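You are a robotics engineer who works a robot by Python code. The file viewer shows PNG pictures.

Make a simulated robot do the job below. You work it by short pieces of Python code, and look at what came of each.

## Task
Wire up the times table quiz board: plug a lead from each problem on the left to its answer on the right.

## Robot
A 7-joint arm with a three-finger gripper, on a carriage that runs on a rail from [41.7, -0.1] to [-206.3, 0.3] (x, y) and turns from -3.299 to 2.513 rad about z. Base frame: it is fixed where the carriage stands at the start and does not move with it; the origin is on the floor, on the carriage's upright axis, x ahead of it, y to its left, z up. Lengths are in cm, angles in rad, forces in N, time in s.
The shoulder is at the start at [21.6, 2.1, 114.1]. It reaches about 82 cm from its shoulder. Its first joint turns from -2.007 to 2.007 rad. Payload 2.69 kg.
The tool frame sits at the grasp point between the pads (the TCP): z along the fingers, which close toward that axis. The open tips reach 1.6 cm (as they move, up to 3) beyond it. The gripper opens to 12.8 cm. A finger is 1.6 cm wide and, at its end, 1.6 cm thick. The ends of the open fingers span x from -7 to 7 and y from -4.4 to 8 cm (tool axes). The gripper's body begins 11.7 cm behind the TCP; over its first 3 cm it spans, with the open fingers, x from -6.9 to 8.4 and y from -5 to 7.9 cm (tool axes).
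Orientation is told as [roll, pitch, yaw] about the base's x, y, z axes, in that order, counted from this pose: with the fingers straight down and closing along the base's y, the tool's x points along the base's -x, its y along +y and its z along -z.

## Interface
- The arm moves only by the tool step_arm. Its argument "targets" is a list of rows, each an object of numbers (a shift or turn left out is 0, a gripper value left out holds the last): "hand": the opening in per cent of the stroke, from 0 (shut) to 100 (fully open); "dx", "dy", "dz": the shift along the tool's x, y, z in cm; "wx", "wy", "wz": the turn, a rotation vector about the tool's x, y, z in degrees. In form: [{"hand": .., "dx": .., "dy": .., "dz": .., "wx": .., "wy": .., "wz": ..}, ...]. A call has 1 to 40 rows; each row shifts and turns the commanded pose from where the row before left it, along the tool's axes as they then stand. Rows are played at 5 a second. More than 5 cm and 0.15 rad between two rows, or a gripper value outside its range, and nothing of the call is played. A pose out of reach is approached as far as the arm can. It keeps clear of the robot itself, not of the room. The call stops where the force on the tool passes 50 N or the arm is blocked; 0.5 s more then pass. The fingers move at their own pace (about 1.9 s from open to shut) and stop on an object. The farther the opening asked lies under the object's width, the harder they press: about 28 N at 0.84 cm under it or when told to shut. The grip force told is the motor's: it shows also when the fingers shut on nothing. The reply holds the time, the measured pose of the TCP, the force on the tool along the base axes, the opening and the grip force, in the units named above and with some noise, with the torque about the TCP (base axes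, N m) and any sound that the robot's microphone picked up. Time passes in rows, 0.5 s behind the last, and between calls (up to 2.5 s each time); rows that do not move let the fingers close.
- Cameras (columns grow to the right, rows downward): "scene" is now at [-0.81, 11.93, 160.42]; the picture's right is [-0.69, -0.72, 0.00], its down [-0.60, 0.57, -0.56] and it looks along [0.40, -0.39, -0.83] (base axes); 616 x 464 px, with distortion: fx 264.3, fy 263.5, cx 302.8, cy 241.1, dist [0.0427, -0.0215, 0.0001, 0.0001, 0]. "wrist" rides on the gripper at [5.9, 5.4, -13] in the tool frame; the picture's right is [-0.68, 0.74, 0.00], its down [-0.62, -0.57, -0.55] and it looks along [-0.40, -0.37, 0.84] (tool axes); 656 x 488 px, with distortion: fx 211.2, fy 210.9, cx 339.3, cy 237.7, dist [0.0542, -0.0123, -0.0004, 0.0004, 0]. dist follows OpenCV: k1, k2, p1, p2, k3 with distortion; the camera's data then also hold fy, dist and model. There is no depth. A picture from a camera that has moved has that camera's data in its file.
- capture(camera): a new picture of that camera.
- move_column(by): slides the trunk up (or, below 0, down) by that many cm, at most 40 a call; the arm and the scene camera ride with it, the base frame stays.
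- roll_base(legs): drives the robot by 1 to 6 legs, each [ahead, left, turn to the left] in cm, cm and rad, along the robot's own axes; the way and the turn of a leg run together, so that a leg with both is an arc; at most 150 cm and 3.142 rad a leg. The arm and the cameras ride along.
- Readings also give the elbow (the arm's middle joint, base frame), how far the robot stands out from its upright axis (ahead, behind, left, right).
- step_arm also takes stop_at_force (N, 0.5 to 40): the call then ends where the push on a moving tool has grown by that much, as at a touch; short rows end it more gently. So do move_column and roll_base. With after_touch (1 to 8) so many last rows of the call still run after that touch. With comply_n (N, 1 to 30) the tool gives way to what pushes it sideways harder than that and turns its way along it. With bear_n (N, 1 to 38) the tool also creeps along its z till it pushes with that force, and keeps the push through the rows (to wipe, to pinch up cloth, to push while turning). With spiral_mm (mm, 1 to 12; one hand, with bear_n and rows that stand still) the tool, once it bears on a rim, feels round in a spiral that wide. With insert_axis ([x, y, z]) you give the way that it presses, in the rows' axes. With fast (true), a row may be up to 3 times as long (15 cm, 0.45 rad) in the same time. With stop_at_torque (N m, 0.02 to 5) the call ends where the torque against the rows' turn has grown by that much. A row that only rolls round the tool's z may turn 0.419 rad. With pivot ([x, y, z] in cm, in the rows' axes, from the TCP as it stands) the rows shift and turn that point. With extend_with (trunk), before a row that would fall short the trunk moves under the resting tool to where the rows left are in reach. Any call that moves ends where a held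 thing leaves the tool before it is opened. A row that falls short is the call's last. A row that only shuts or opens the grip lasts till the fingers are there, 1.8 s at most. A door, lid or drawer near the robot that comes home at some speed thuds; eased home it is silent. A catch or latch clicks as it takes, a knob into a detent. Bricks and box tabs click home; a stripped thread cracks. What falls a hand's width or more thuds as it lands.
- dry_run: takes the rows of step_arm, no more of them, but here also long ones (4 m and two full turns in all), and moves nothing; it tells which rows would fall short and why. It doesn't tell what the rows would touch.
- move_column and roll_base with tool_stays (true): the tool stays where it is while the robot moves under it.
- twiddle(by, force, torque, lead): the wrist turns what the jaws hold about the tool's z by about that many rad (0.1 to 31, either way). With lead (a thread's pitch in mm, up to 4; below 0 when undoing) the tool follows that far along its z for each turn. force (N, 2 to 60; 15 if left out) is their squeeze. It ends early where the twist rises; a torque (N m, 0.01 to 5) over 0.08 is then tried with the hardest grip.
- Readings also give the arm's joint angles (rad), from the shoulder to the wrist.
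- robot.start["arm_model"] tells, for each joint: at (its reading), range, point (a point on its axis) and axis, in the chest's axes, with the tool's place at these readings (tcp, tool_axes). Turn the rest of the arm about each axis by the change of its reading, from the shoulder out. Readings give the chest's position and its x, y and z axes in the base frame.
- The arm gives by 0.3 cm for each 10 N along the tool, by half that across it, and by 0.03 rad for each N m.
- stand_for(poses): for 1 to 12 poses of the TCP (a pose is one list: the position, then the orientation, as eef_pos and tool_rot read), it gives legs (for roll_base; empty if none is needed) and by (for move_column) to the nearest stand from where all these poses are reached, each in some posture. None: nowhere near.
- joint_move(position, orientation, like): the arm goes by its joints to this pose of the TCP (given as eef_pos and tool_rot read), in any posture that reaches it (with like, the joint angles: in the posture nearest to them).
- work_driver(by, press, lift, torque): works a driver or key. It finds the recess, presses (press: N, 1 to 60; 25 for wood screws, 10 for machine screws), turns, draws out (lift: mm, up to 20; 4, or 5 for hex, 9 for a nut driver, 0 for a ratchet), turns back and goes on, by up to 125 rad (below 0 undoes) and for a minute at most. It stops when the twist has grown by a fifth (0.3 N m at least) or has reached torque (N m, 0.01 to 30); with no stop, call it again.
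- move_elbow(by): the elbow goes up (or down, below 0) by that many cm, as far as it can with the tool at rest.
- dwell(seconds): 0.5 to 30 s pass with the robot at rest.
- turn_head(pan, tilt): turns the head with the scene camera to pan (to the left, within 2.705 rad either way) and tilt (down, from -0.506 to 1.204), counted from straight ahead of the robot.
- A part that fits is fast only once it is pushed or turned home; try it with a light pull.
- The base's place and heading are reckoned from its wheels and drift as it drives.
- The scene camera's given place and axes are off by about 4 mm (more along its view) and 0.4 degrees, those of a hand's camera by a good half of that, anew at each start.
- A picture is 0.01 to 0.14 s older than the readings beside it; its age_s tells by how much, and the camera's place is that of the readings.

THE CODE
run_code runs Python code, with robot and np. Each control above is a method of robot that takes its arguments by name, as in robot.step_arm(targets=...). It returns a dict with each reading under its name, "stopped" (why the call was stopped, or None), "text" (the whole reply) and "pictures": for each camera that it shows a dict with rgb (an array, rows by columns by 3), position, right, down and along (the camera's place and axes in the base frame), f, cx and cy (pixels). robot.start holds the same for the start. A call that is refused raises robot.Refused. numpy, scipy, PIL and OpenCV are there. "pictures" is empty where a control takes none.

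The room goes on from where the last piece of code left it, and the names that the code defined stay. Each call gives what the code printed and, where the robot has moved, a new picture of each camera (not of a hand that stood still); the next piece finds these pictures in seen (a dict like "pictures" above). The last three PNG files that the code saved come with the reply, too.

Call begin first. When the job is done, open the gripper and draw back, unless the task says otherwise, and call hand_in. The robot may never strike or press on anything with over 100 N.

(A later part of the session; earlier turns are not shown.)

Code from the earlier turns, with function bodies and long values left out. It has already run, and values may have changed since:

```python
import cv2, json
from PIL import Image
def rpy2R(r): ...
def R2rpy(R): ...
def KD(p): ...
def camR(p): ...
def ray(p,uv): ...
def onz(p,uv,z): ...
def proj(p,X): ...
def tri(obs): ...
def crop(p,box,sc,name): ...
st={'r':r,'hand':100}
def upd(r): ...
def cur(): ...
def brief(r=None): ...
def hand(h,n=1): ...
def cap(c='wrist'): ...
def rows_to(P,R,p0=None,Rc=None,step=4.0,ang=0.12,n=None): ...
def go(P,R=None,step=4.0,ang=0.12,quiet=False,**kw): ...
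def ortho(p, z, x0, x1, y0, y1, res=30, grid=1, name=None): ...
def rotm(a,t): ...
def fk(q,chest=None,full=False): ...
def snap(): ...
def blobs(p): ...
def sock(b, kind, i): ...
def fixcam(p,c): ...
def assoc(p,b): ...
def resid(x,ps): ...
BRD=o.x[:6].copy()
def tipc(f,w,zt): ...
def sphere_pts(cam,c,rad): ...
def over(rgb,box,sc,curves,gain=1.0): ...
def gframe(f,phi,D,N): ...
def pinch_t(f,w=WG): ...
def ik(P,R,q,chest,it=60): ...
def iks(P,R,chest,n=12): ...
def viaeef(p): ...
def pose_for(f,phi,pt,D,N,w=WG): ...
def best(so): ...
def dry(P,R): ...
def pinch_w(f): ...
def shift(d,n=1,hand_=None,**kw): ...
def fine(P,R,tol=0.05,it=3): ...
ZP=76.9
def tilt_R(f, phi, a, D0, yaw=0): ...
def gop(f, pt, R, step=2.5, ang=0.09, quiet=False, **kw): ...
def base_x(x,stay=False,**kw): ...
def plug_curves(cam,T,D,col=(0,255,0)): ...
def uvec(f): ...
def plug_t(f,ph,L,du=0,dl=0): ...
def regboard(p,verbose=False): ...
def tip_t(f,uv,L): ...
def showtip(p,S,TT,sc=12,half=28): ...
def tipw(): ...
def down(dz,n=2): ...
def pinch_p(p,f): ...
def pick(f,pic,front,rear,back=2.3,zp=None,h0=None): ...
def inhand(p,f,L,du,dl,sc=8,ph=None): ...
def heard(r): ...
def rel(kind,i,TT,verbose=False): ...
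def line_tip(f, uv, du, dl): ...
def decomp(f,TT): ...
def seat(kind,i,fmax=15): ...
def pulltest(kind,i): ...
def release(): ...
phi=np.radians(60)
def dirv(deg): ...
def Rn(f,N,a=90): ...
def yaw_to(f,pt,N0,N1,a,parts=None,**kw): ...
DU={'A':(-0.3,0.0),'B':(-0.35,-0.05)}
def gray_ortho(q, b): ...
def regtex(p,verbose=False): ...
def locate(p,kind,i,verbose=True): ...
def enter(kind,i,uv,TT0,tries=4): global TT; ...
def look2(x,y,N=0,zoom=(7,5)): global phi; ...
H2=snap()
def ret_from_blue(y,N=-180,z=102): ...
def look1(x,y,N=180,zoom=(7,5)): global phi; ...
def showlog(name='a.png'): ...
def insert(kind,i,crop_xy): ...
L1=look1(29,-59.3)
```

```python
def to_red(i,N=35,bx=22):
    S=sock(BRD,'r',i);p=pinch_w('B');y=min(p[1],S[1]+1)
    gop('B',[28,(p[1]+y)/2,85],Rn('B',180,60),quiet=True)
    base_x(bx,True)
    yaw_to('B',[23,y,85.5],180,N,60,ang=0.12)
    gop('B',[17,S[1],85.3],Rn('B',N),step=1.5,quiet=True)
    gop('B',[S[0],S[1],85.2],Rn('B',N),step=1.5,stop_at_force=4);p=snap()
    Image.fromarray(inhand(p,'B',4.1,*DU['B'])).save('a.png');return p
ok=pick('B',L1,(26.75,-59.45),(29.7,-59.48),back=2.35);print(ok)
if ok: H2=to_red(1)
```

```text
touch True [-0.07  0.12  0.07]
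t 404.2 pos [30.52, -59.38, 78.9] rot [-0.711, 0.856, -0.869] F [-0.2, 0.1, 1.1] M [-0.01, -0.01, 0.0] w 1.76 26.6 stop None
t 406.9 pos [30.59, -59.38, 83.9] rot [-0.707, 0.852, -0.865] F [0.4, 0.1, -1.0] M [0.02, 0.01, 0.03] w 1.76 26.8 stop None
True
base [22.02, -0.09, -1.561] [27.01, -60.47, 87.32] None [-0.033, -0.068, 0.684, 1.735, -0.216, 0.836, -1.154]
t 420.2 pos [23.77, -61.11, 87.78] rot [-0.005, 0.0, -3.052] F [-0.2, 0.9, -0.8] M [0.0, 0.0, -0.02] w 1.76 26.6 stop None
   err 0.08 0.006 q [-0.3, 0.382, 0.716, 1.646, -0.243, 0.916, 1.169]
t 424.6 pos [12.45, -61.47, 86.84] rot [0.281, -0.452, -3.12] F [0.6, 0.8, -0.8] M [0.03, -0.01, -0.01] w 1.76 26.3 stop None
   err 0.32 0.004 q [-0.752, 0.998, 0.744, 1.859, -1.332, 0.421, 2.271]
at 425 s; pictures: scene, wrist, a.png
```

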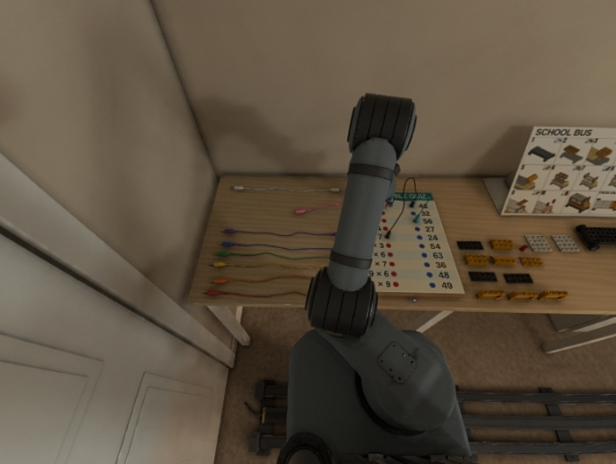

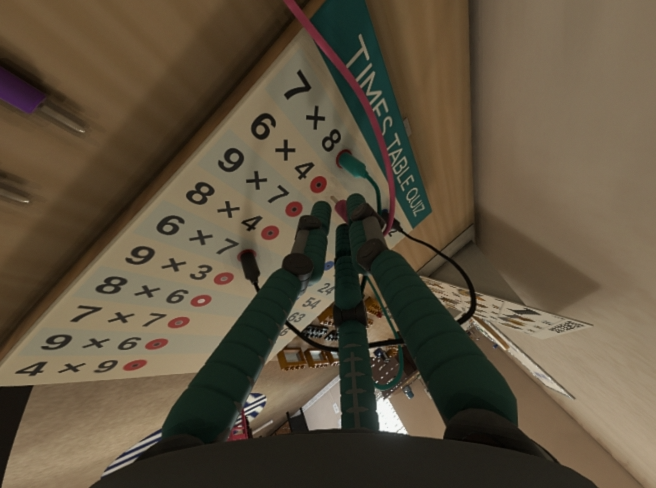

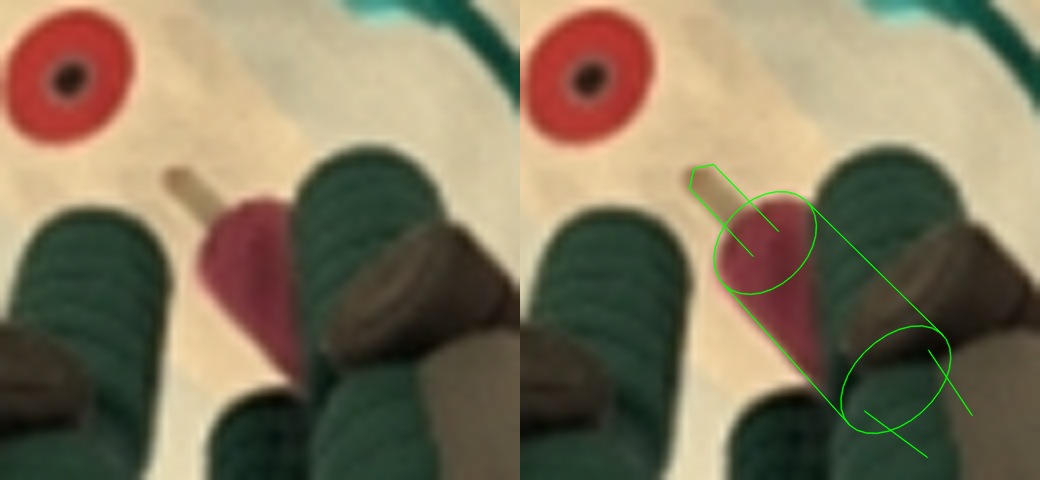

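```python
def ret_from_red(N=35):
    p=pinch_w('B');gop('B',[p[0]+10,p[1],96],Rn('B',N,70),quiet=True,step=3)
    gop('B',[p[0]+20,p[1],94],Rn('B',N+60,60),quiet=True,step=3,ang=0.13)
X2=onz(seen['scene'],(300,212),ZP);print(X2)
if insert('r',1,(172,174)):
    release();ret_from_red()
    J2=look2(X2[0]-0.8,X2[1],10)
```

```text
[ 40.44 -63.64  76.9 ]
[ 4.05 -0.31 -0.1 ]
tex [-0.069, 0.071, 0.125, 0.001] 41 rms 0.14
try 0 aim [-0.    0.02  0.51] end [-0.01 -0.   -0.39] stopped False [1.55, -0.36, 0.56] []
2.9 2.4 1.9 3.9 5.7 8.1 8.6 8.4* 11.6 
depth [-0.11 -0.01 -1.8 ] ['heard: snap'] [3.17, 1.68, 11.49] [-0.15, 0.13, 0.04]
pull [2.28, -0.14, -2.09] depth [-0.08  0.   -1.75]
inserted True
t 448.7 pos [15.31, -59.53, 95.19] rot [0.279, -0.455, -3.122] F [0.3, -1.2, -0.4] M [-0.01, 0.0, 0.0] w 2.94 0.1 stop None
t 455.9 pos [37.55, -67.15, 84.41] rot [1.01, -0.002, -1.402] F [-0.5, 0.4, -0.6] M [0.01, -0.05, 0.03] w 2.94 0.1 stop None
   err 0.16 0.006 q [0.115, 0.014, 1.466, 0.726, 0.415, 1.754, -1.211]
at 456 s; pictures: scene, wrist, b.png
```

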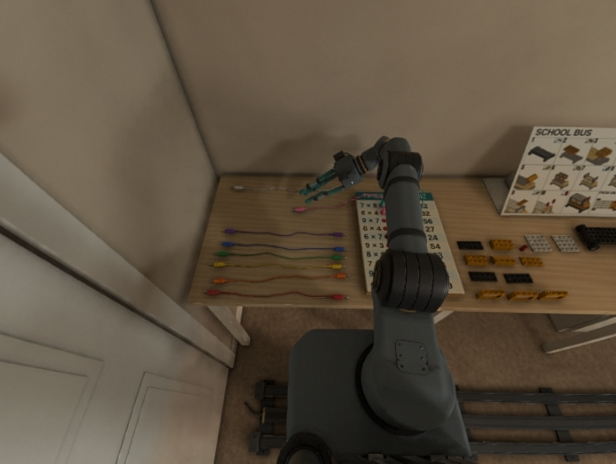

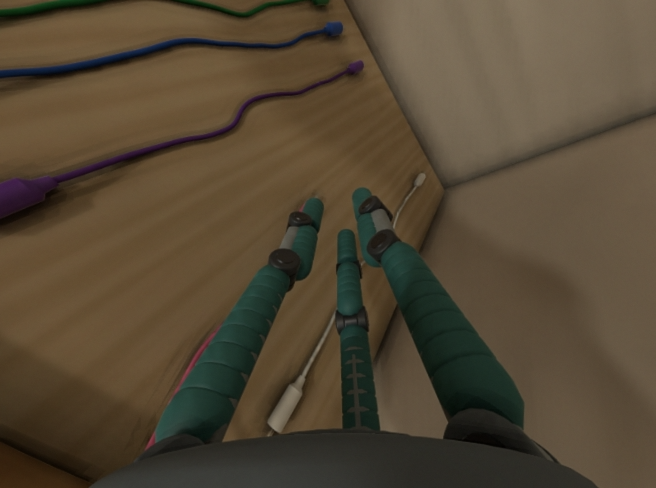

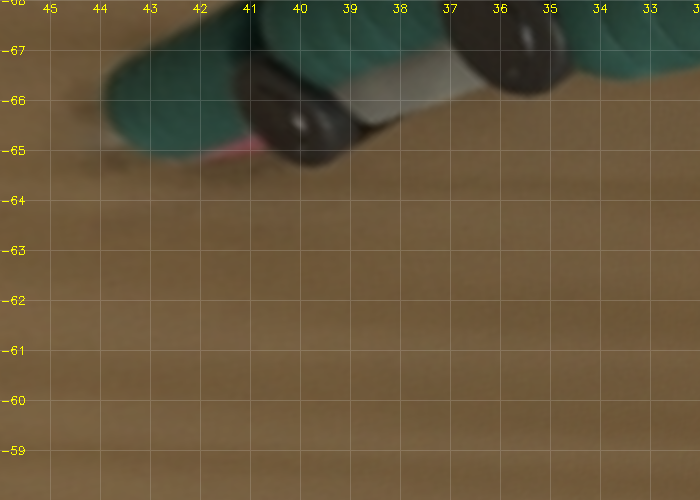

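```python
def peek(x,y,h=65,zoom=(6,4)):
    hand(h);p=snap();hand(22)
    ortho(viaeef(p),ZP,int(x)-zoom[0],int(x)+zoom[0],int(y)-zoom[1],int(y)+zoom[1],res=50,name='b.png');return p
shift([0,1.2,0],2);J2=peek(41,-65.5)
```

```text
at 460 s; pictures: scene, wrist, b.png
```

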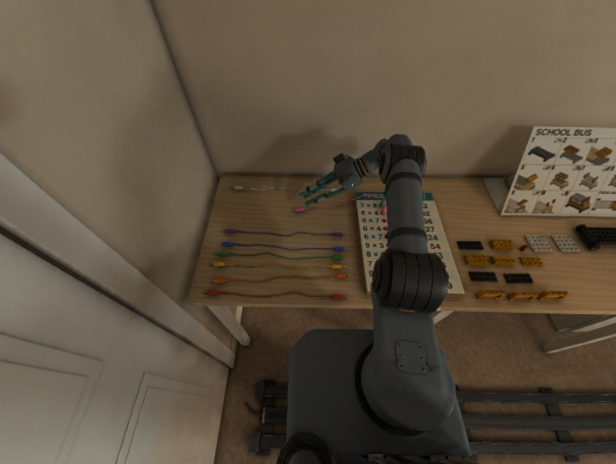

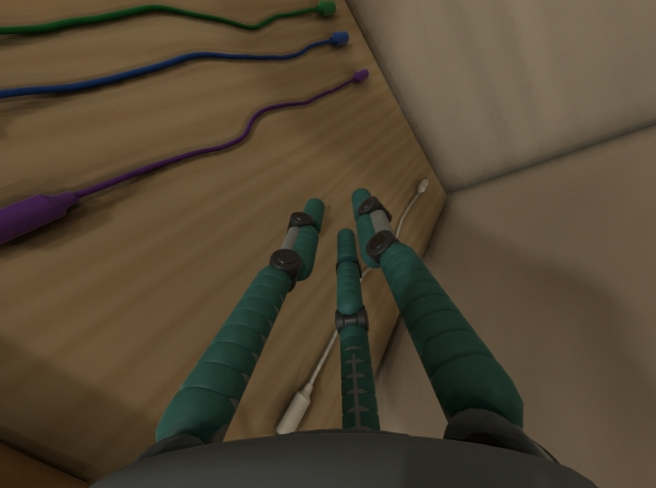

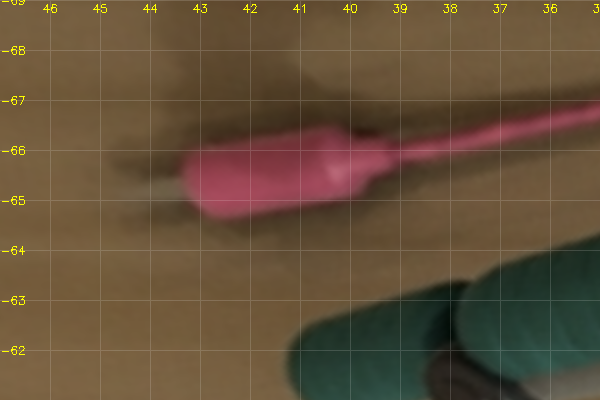

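```python
def to_blue(i,ir,z=100,N=-180,bx=4):
    S=sock(BRD,'b',i);yr=sock(BRD,'r',ir)[1];p=pinch_w('A');ym=(yr+S[1])/2
    seq=[([34,p[1],89],0,40),([25,(p[1]+yr)/2,z-3],-30,58),([20,yr,z],-90,58),([19,ym,z],-130,58)]
    for k,(pt,n,a) in enumerate(seq):
        if gop('A',pt,Rn('A',n,a),quiet=True,**({'stop_at_force':4} if k>1 else {}))['stopped']: return None
    if base_x(bx,stop_at_force=4)['stopped']: return None
    for pt,a in [([-3,S[1],z-3],85),([-1.5,S[1],88],90),([S[0],S[1],85.2],90)]:
        if gop('A',pt,Rn('A',N,a),quiet=pt[2]>86,stop_at_force=4)['stopped']: return None
    p=snap();Image.fromarray(inhand(p,'A',4.1,*DU['A'])).save('a.png');return p
ok=pick('A',J2,(42.95,-65.35),(40.05,-65.75),back=2.3);print(ok)
if ok: H2=to_blue(4,1)
```

```text
touch True [-0.08 -0.23  0.11]
t 472.6 pos [39.19, -66.08, 78.99] rot [1.014, 0.0, -1.434] F [0.0, 0.0, -0.2] M [0.0, 0.01, 0.0] w 1.64 26.6 stop None
t 475.3 pos [39.27, -65.97, 83.82] rot [1.014, 0.0, -1.434] F [0.3, -0.5, -1.1] M [0.03, -0.01, 0.01] w 1.64 26.2 stop None
True
base [3.53, -0.2, -1.565] [0.16, -57.84, 102.25] None [-0.365, 0.62, 0.438, 1.482, -0.417, 1.45, 1.602]
t 498.9 pos [-2.75, -52.11, 88.2] rot [-0.559, -0.004, 1.568] F [0.1, 0.4, -0.5] M [0.02, -0.02, 0.01] w 1.61 26.1 stop stopped in row 2: the held thing left the tool; the commanded pose is now the measured one
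   err 1.88 0.005 q [-0.25, 0.946, 0.792, 1.689, 0.122, 1.283, 1.784]
at 499 s; pictures: scene, wrist
```

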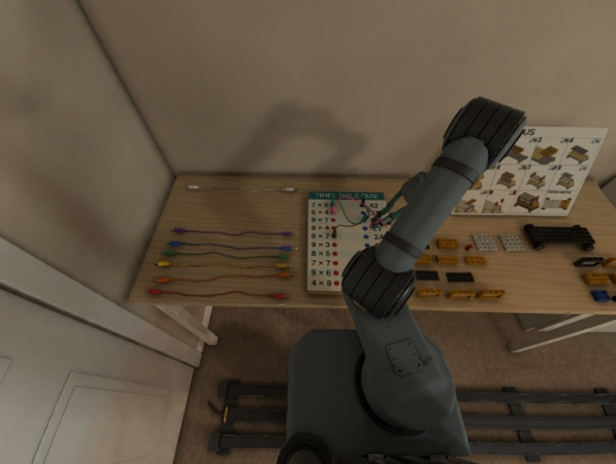

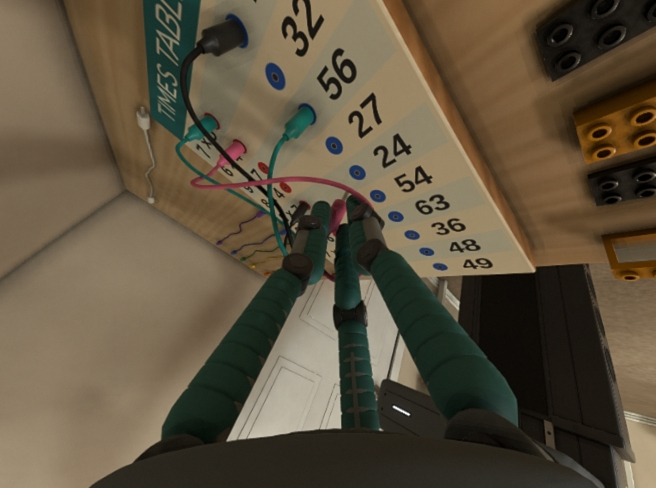

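```python
H3=snap();print(st['r']['text'][:330])
Image.fromarray(inhand(H3,'A',4.1,*DU['A'])).save('a.png')
Image.fromarray(over(H3['rgb'],(160,90,440,340),4,[],1.5)).save('b.png')
crop(cap('scene'),(300,160,440,270),7,'c.png')
```

```text
time: 501.4
eef_pos: [-2.72, -52.13, 88.19]
tool_rot: [-0.56, -0.005, 1.57]
wrist_force: [0.6, -0.6, 0.3]
mean force: [0.23, 0.3, -0.17]
moment: [-0.02, -0.02, 0.01]
gripper_width: 1.61
finger_force: 26.0
joint angles: [-0.25, 0.946, 0.792, 1.689, 0.122, 1.285, 1.784]
elbow: [-6.85, -38.99, 128.15]
trunk travel left (down, up):
at 503 s; pictures: scene, wrist, a.png, b.png, c.png
```

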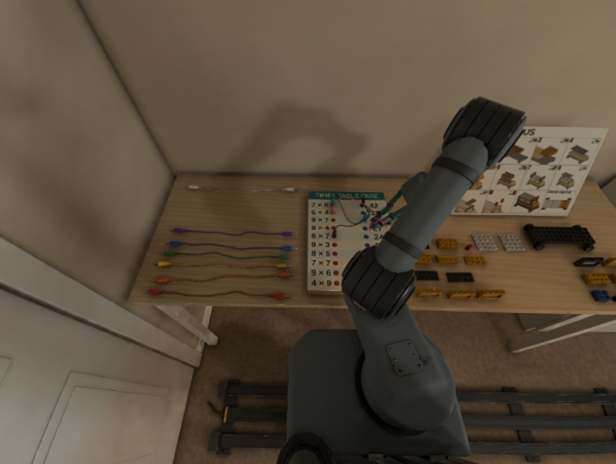

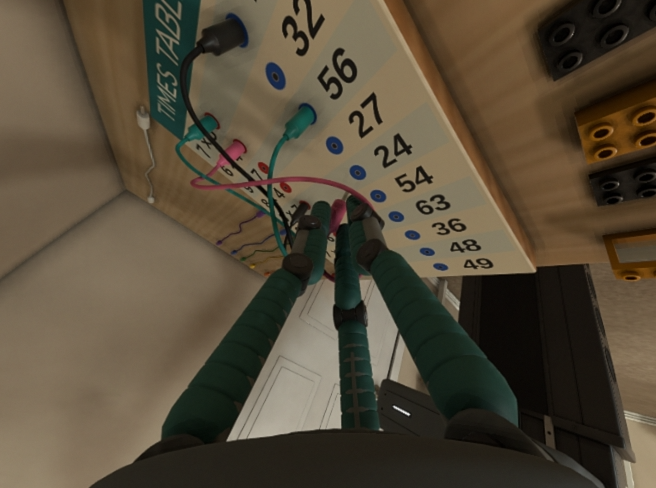

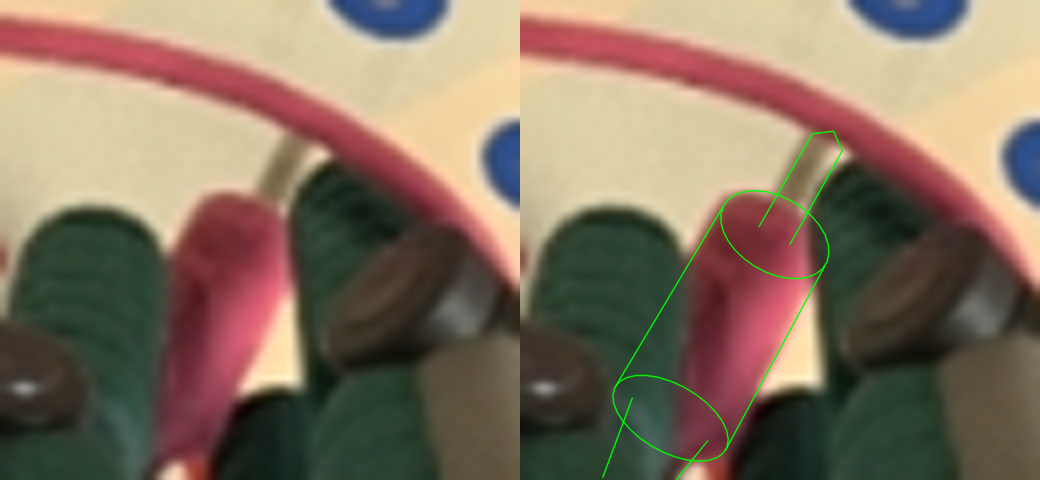

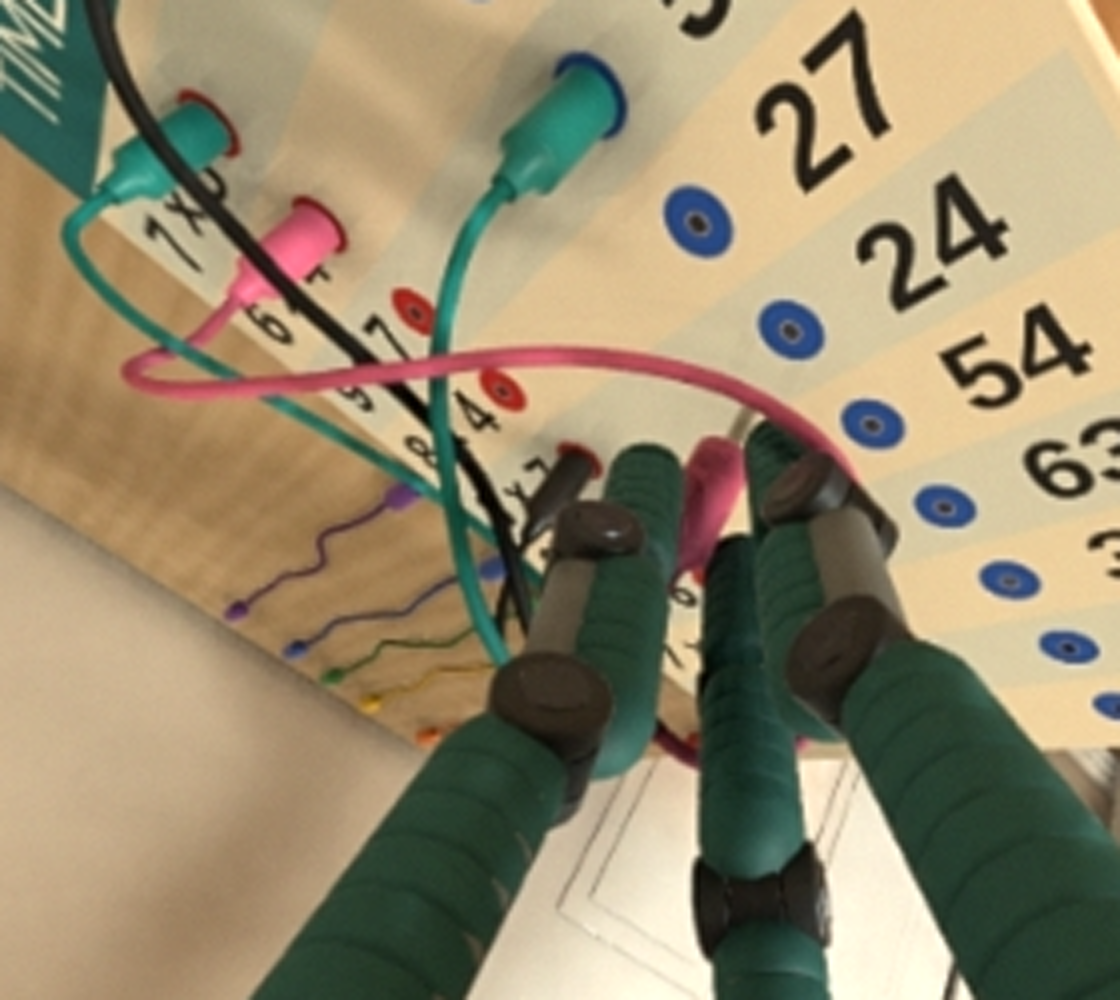

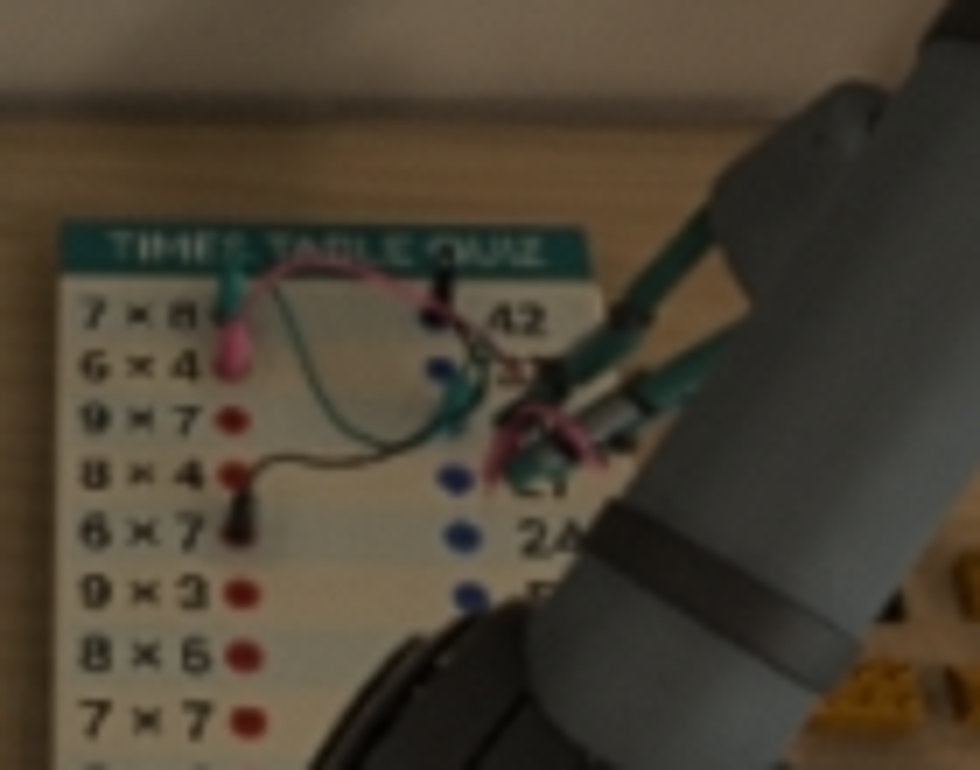

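```python
gop('A',[-3,-52.1,97],Rn('A',-180,85),stop_at_force=4)
gop('A',[0,-57.3,100],Rn('A',-130,58),stop_at_force=4)
base_x(22,stop_at_force=4)
gop('A',[20,-62.6,100],Rn('A',-90,58),stop_at_force=4)
gop('A',[25,-64,97],Rn('A',-30,58),stop_at_force=4)
gop('A',[30,-64,94],Rn('A',0,58),stop_at_force=4)
H3=snap();crop(cap('scene'),(300,120,480,290),5,'c.png')
```

```text
t 509.3 pos [-4.66, -51.97, 98.47] rot [-0.47, 0.0, 1.568] F [1.8, -1.3, -1.2] M [-0.04, -0.1, -0.04] w 1.74 26.7 stop None
   err 0.23 0.003 q [-0.18, 0.859, 0.529, 1.628, -0.079, 1.557, 1.857]
t 512.4 pos [-2.08, -56.25, 101.07] rot [-0.153, 0.05, 2.17] F [-0.1, 1.1, -1.1] M [-0.01, -0.05, -0.01] w 1.64 26.0 stop stopped in row 9: the held thing left the tool; the commanded pose is now the measured one
   err 2.19 0.314 q [-0.26, 0.646, 0.471, 1.492, -0.314, 1.524, 1.676]
base [22.24, -0.17, -1.563] [16.53, -56.39, 101.09] None [-0.264, 0.648, 0.469, 1.494, -0.314, 1.52, 1.677]
t 520.5 pos [19.93, -63.29, 102.17] rot [0.003, 0.001, 3.137] F [-0.7, 0.5, -0.2] M [-0.01, -0.04, 0.02] w 1.64 25.8 stop None
   err 0.19 0.006 q [-0.185, 0.323, 0.576, 1.244, -0.463, 1.571, 0.979]
t 523.7 pos [25.78, -64.39, 99.42] rot [-0.004, 0.002, -2.087] F [0.2, -0.3, 0.5] M [0.02, -0.02, 0.03] w 1.64 26.1 stop None
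   err 0.18 0.009 q [-0.127, 0.105, 0.625, 1.278, -0.429, 1.473, 0.122]
t 526.5 pos [30.84, -64.0, 96.26] rot [-0.003, -0.002, -1.58] F [-0.3, 0.7, -0.3] M [-0.01, 0.02, -0.05] w 1.64 26.6 stop None
   err 0.02 0.01 q [-0.141, 0.005, 0.658, 1.36, -0.375, 1.325, -0.218]
at 527 s; pictures: scene, wrist, c.png
```

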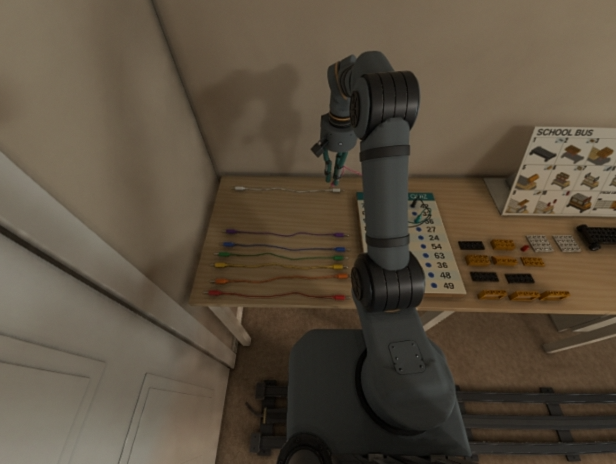

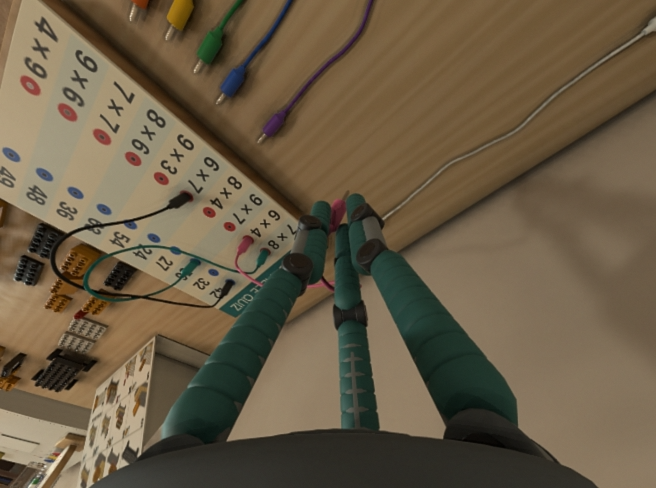

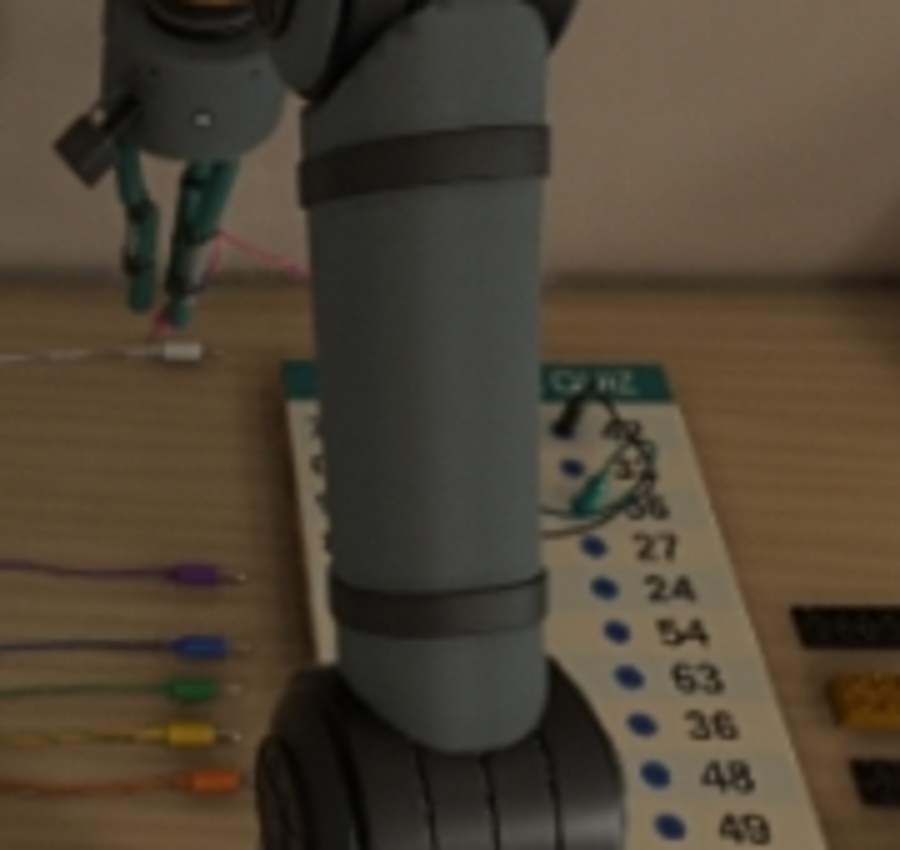

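```python
def gopf(f,pt,R,F=4,**kw):
    for k in range(4):
        r=gop(f,pt,R,quiet=True,stop_at_force=F,**kw)
        if r['stopped'] and 'left the tool' in r['stopped'] and 1.5<r['gripper_width']<1.95 and r['finger_force']>15: continue
        return not r['stopped']
    return False
def over_to_blue(i,ir,z=99,N=-180,bx=8,xo=-7):
    S=sock(BRD,'b',i);yr=sock(BRD,'r',ir)[1]
    if not gopf('A',[26,yr-2,z-4],Rn('A',-25,58)): return None
    base_x(bx,True)
    yb=min(yr-2,S[1])
    for pt,n,a in [([19,yr-4.5,z],-70,58),([11,yr-5.5,z],-105,58),([3,(yr-4+yb)/2,z],-140,62),([xo,(yb+S[1])/2,z-4],-175,80),([xo,S[1],87],N,90)]:
        if not gopf('A',pt,Rn('A',n,a)): return None
    st['K']=snap()
    if not gopf('A',[S[0],S[1],85.2],Rn('A',N,90),step=1.5): return None
    brief();print(st['r']['joint angles'])
    p=snap();Image.fromarray(inhand(p,'A',4.1,*DU['A'])).save('a.png');return p
H2=over_to_blue(4,1)
Image.fromarray(st['K']['rgb']).save('b.png')
```

```text
base [8.06, -0.37, -1.568] [26.72, -64.99, 97.29] None [-0.298, 0.002, 0.78, 1.075, -0.445, 1.527, 0.295]
t 561.8 pos [-1.5, -52.04, 86.7] rot [-0.557, 0.001, 1.569] F [0.5, 0.8, -0.4] M [0.0, -0.01, -0.01] w 1.64 26.0 stop None
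[-0.469, 1.26, 0.97, 1.356, -0.023, 1.487, 1.716]
at 562 s; pictures: scene, wrist, a.png, b.png
```

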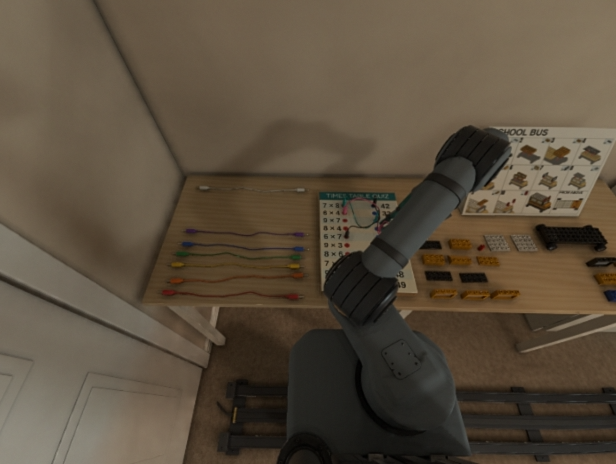

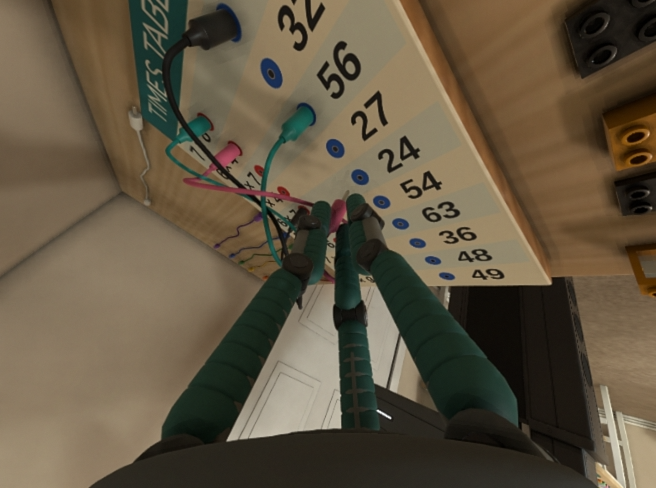

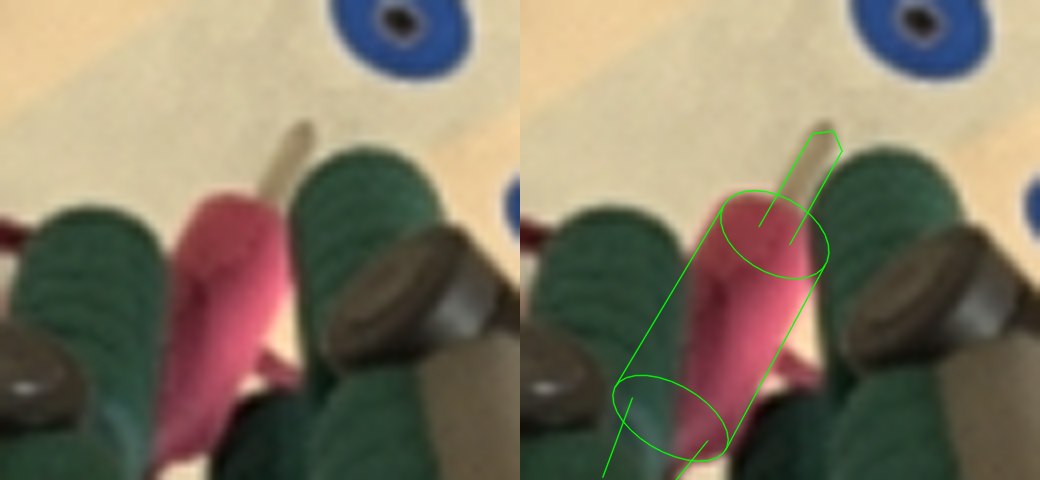

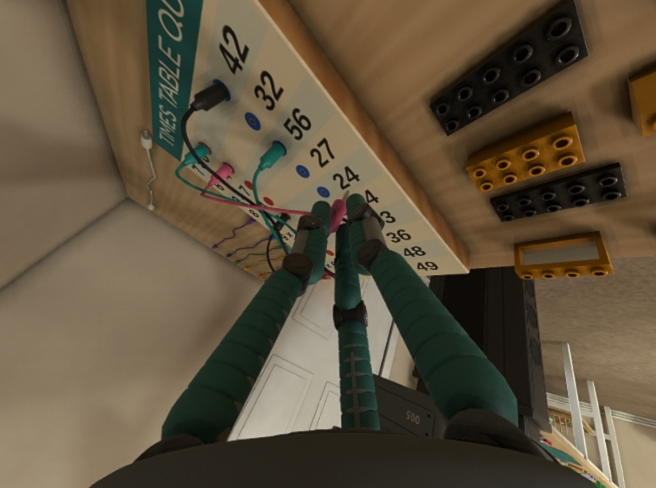

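```python
def release_blue():
    hand(23);Rr=cur()[1];shift(-Rr[:,2]*4,4);shift([-4,0,2],3,stop_at_force=4);brief();st['K']=snap()
if insert('b',4,(306,124)):
    release_blue();ret_from_blue(-54)
    L1=look1(28,-54.5)
    crop(cap('scene'),(380,150,560,310),4,'c.png')
```

```text
[ 4.14 -0.35 -0.11]
tex [-0.005, 0.094, 0.039, -0.001] 24 rms 0.1
try 0 aim [-0.05 -0.09  0.48] end [-0.01 -0.06 -0.46] stopped False [0.32, 0.14, 1.08] []
2.3 3.1 2.8 3.1 5.0 7.0 9.2 7.2* 10.7 
depth [-0.01 -0.08 -1.78] ['heard: snap'] [-0.08, -0.18, 10.33] [0.0, -0.21, 0.03]
pull [-0.05, 0.09, -6.33] depth [-0.01 -0.08 -1.79]
inserted True
t 591.3 pos [-8.28, -51.95, 88.43] rot [-0.558, -0.004, 1.57] F [-0.6, -0.1, 0.6] M [0.04, -0.01, -0.02] w 2.92 0.1 stop None
t 600.3 pos [2.75, -54.35, 104.22] rot [0.001, 0.003, -1.923] F [0.1, -0.3, 0.0] M [0.0, -0.03, -0.02] w 2.92 0.0 stop None
   err 0.07 0.004 q [-0.424, 0.771, 0.342, 1.573, -0.421, 1.459, -0.407]
base [40.04, 0.26, -1.565] [34.9, -54.13, 104.24] None [-0.424, 0.771, 0.342, 1.573, -0.419, 1.459, -0.405]
t 608.6 pos [30.58, -57.38, 84.96] rot [-0.717, 0.852, -0.867] F [0.5, -0.2, -0.2] M [0.0, 0.0, -0.01] w 2.92 0.1 stop None
   err 0.13 0.009 q [-0.644, 0.524, 1.15, 1.623, -1.627, 1.34, -0.258]
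at 609 s; pictures: scene, wrist, b.png, c.png
```

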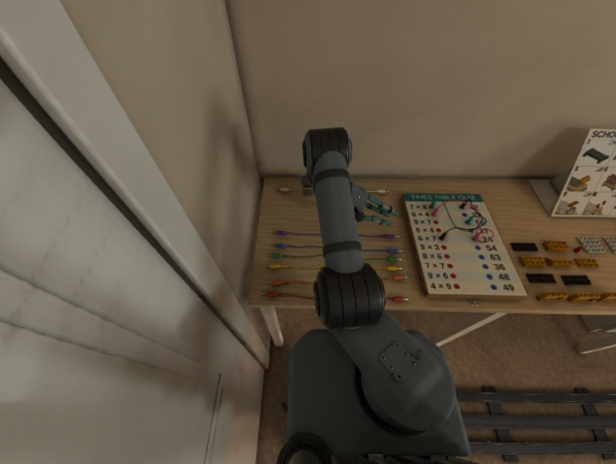

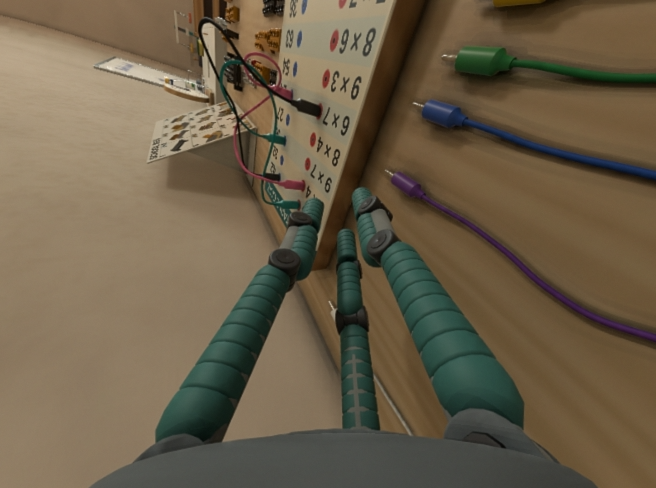

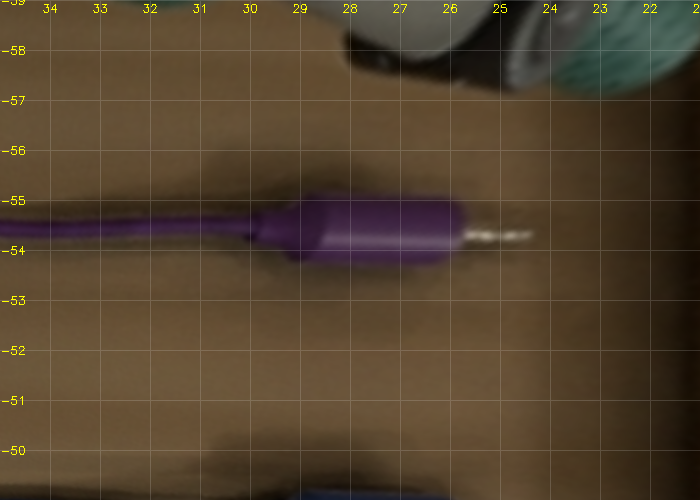

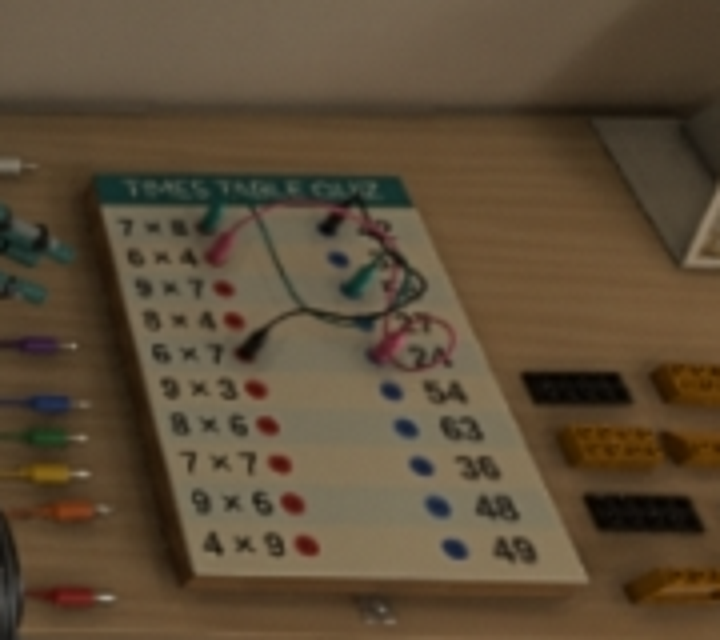

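```python
ok=pick('B',L1,(26.05,-54.35),(29.0,-54.42),back=2.3);print(ok)
if ok: H2=to_red(2,N=30)
```

```text
touch True [0.06 0.03 0.12]
t 617.8 pos [29.77, -54.5, 78.9] rot [-0.717, 0.851, -0.88] F [0.3, 0.7, 1.0] M [-0.01, 0.03, 0.0] w 1.74 28.2 stop None
t 620.4 pos [29.77, -54.35, 83.87] rot [-0.715, 0.85, -0.879] F [0.4, -0.5, -0.3] M [0.03, -0.02, 0.02] w 1.74 27.6 stop None
True
base [22.24, -0.14, -1.565] [27.42, -56.31, 87.33] None [-0.33, 0.349, 0.6, 1.915, -0.183, 0.735, -1.25]
t 633.4 pos [23.62, -57.65, 87.82] rot [0.003, 0.001, -3.14] F [-0.5, -0.2, 0.3] M [-0.02, -0.01, -0.02] w 1.74 27.3 stop None
   err 0.13 0.004 q [-0.562, 0.761, 0.672, 1.73, -0.22, 0.859, 1.152]
t 637.7 pos [12.69, -58.16, 86.67] rot [0.282, -0.454, 3.076] F [0.4, 0.4, -0.9] M [0.01, 0.0, 0.01] w 1.74 27.3 stop None
   err 0.15 0.006 q [-1.026, 1.321, 0.782, 1.77, -1.216, 0.469, 2.155]
at 638 s; pictures: scene, wrist, a.png
```

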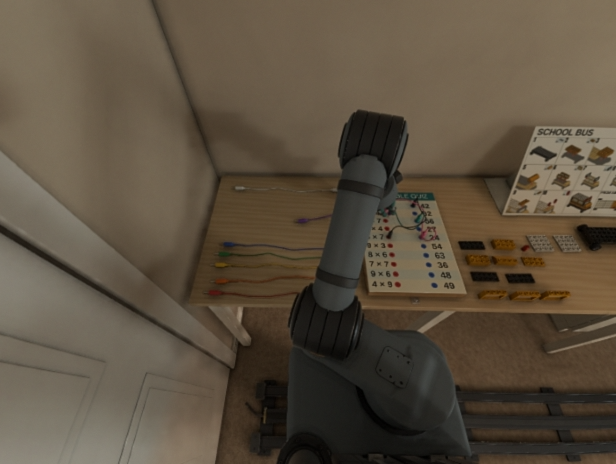

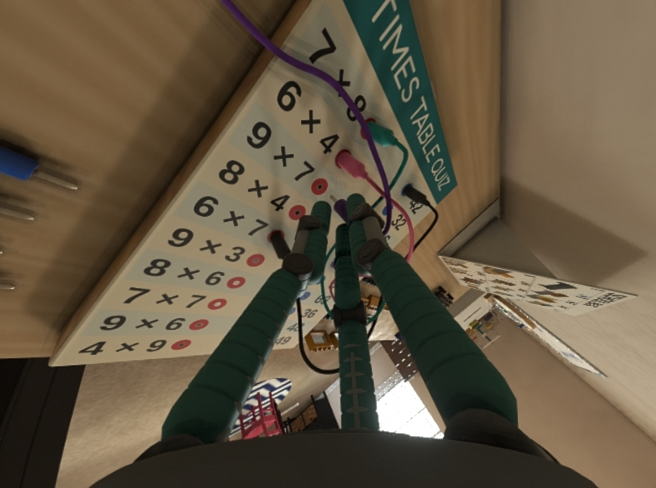

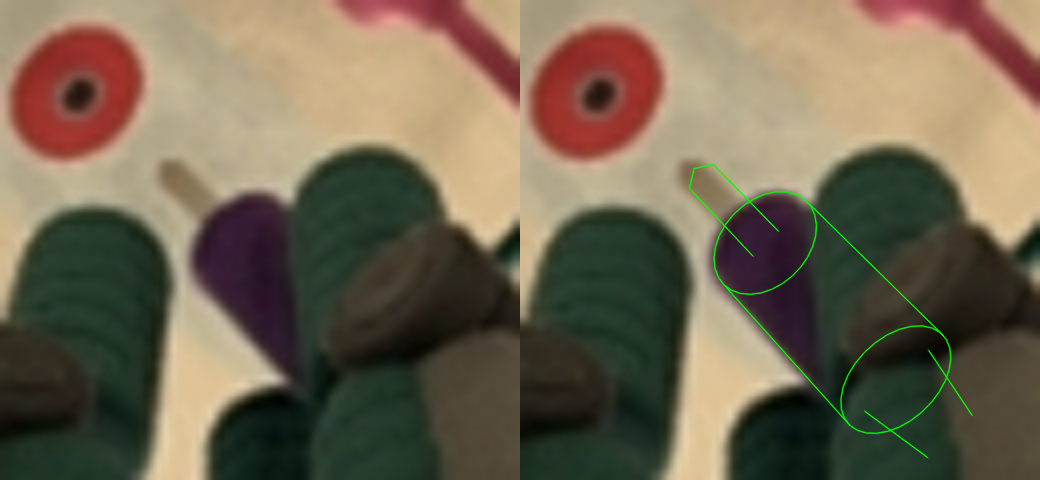

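```python
def look2f(f,x,y,N=0,ph=58):
    global phi
    phi=np.radians(ph)
    gop(f,[x,y,89],Rn(f,N,30),step=3,quiet=True)
    gop(f,[x-0.5,y,82.5],Rn(f,N,0));return peek(x,y)
def ret_from_red(N=35,dN=60):
    p=pinch_w('B');gop('B',[p[0]+10,p[1],96],Rn('B',N,70),quiet=True,step=3)
    gop('B',[p[0]+20,p[1],94],Rn('B',N+dN,60),quiet=True,step=3,ang=0.13)
X2=onz(seen['scene'],(300,221.5),ZP)+[0.8,-1.8,0];print(X2)
if insert('r',2,(166,166)):
    release();ret_from_red(30,-10)
    J2=look2f('B',X2[0]-0.8,X2[1],12,60)
```

```text
[ 41.67 -61.04  76.9 ]
[ 4.24 -0.32 -0.09]
tex [-0.082, 0.079, 0.039, 0.001] 33 rms 0.11
try 0 aim [ 0.02 -0.06  0.47] end [-0.   -0.04 -0.39] stopped False [0.05, 0.42, 0.06] []
1.5 3.6 2.1 2.2 4.8 7.1 9.1 7.8 8.3* 12.6 
depth [-0.05 -0.02 -1.85] ['heard: snap'] [1.03, 1.39, 12.5] [-0.07, 0.12, -0.04]
pull [2.65, -0.12, -2.6] depth [-0.04 -0.02 -1.82]
inserted True
t 662.0 pos [15.84, -56.4, 95.24] rot [0.283, -0.453, 3.076] F [0.6, 0.0, 0.2] M [0.01, -0.01, 0.0] w 2.92 0.0 stop None
t 668.4 pos [38.82, -61.54, 84.39] rot [-0.712, 0.85, 2.494] F [-0.5, -0.5, 0.2] M [0.0, 0.02, 0.02] w 2.92 0.2 stop None
   err 0.2 0.003 q [-0.246, 0.497, 1.33, 1.105, 0.377, 1.726, 0.623]
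at 671 s; pictures: scene, wrist, b.png
```

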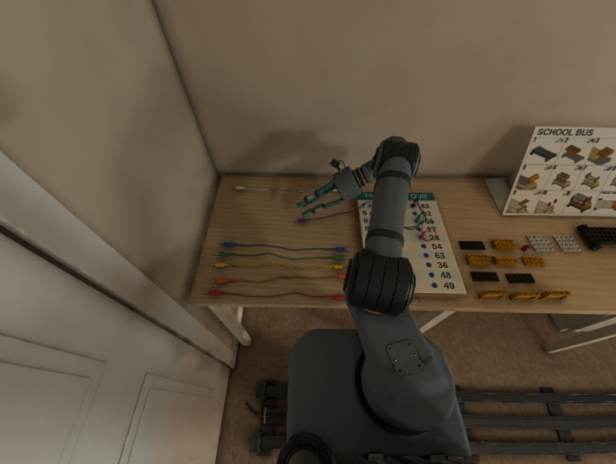

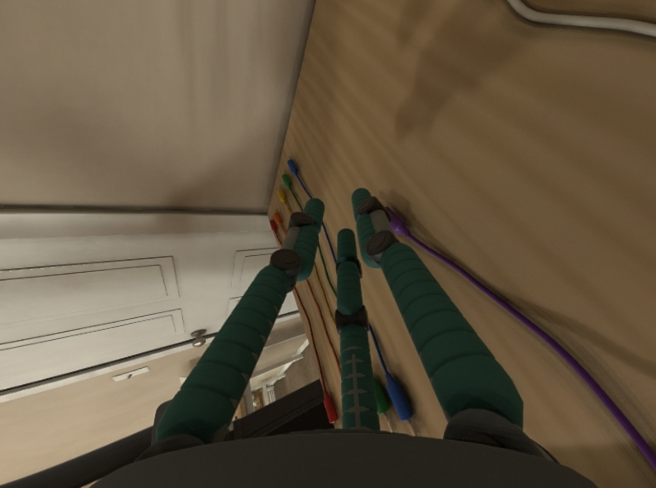

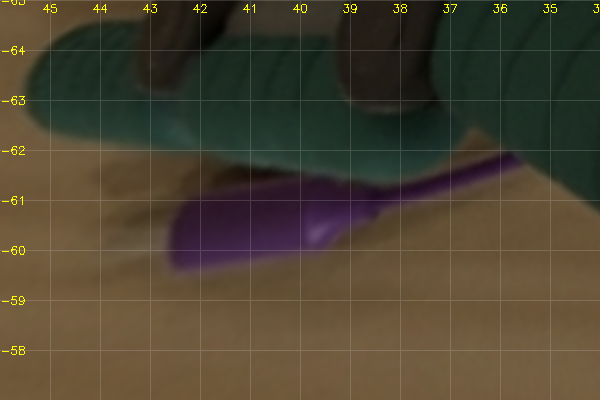

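```python
def near_to_blue(i,ir,z=98,N=180,bx=8,xo=-5):
    S=sock(BRD,'b',i);yr=sock(BRD,'r',ir)[1];p=pinch_w('B');ym=max(yr+6,S[1])
    if not gopf('B',[34,p[1]+1,89],Rn('B',10,40),F=6): return None
    if not gopf('B',[26,yr+4,z-4],Rn('B',35,60)): return None
    base_x(bx,True)
    for pt,n,a in [([19,(yr+6+ym)/2,z],75,60),([11,ym,z],110,60),([3,ym,z-1],140,64),([xo,S[1],z-5],N-5,80),([xo,S[1],87],N,90)]:
        if not gopf('B',pt,Rn('B',n,a)): return None
    st['K']=snap()
    if not gopf('B',[S[0],S[1],85.2],Rn('B',N,90),step=1.5): return None
    brief();print(st['r']['joint angles'])
    p=snap();Image.fromarray(inhand(p,'B',4.1,*DU['B'])).save('a.png');return p
ok=pick('B',J2,(42.25,-60.3),(39.4,-60.74),back=2.3);print(ok)
if ok: H2=near_to_blue(6,2,N=170)
```

```text
touch True [-0.12 -0.09  0.12]
t 679.0 pos [38.4, -60.98, 78.95] rot [-0.715, 0.847, 2.441] F [-0.9, 0.3, -0.2] M [0.0, -0.01, 0.02] w 1.89 25.8 stop None
t 681.6 pos [38.39, -60.89, 84.01] rot [-0.715, 0.847, 2.441] F [0.8, -0.3, 0.3] M [0.0, 0.01, 0.0] w 1.89 25.8 stop None
True
base [7.85, -0.09, -1.561] [26.43, -54.51, 96.18] None [-0.794, 0.62, 0.494, 1.655, -0.311, 1.161, 1.346]
t 718.0 pos [-1.58, -44.68, 86.61] rot [0.276, -0.445, -0.762] F [-0.4, 0.6, -0.6] M [-0.02, 0.02, 0.02] w 1.89 25.6 stop None
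[0.319, 0.41, 0.576, 2.295, 0.517, 0.81, -2.466]
at 719 s; pictures: scene, wrist, a.png
```

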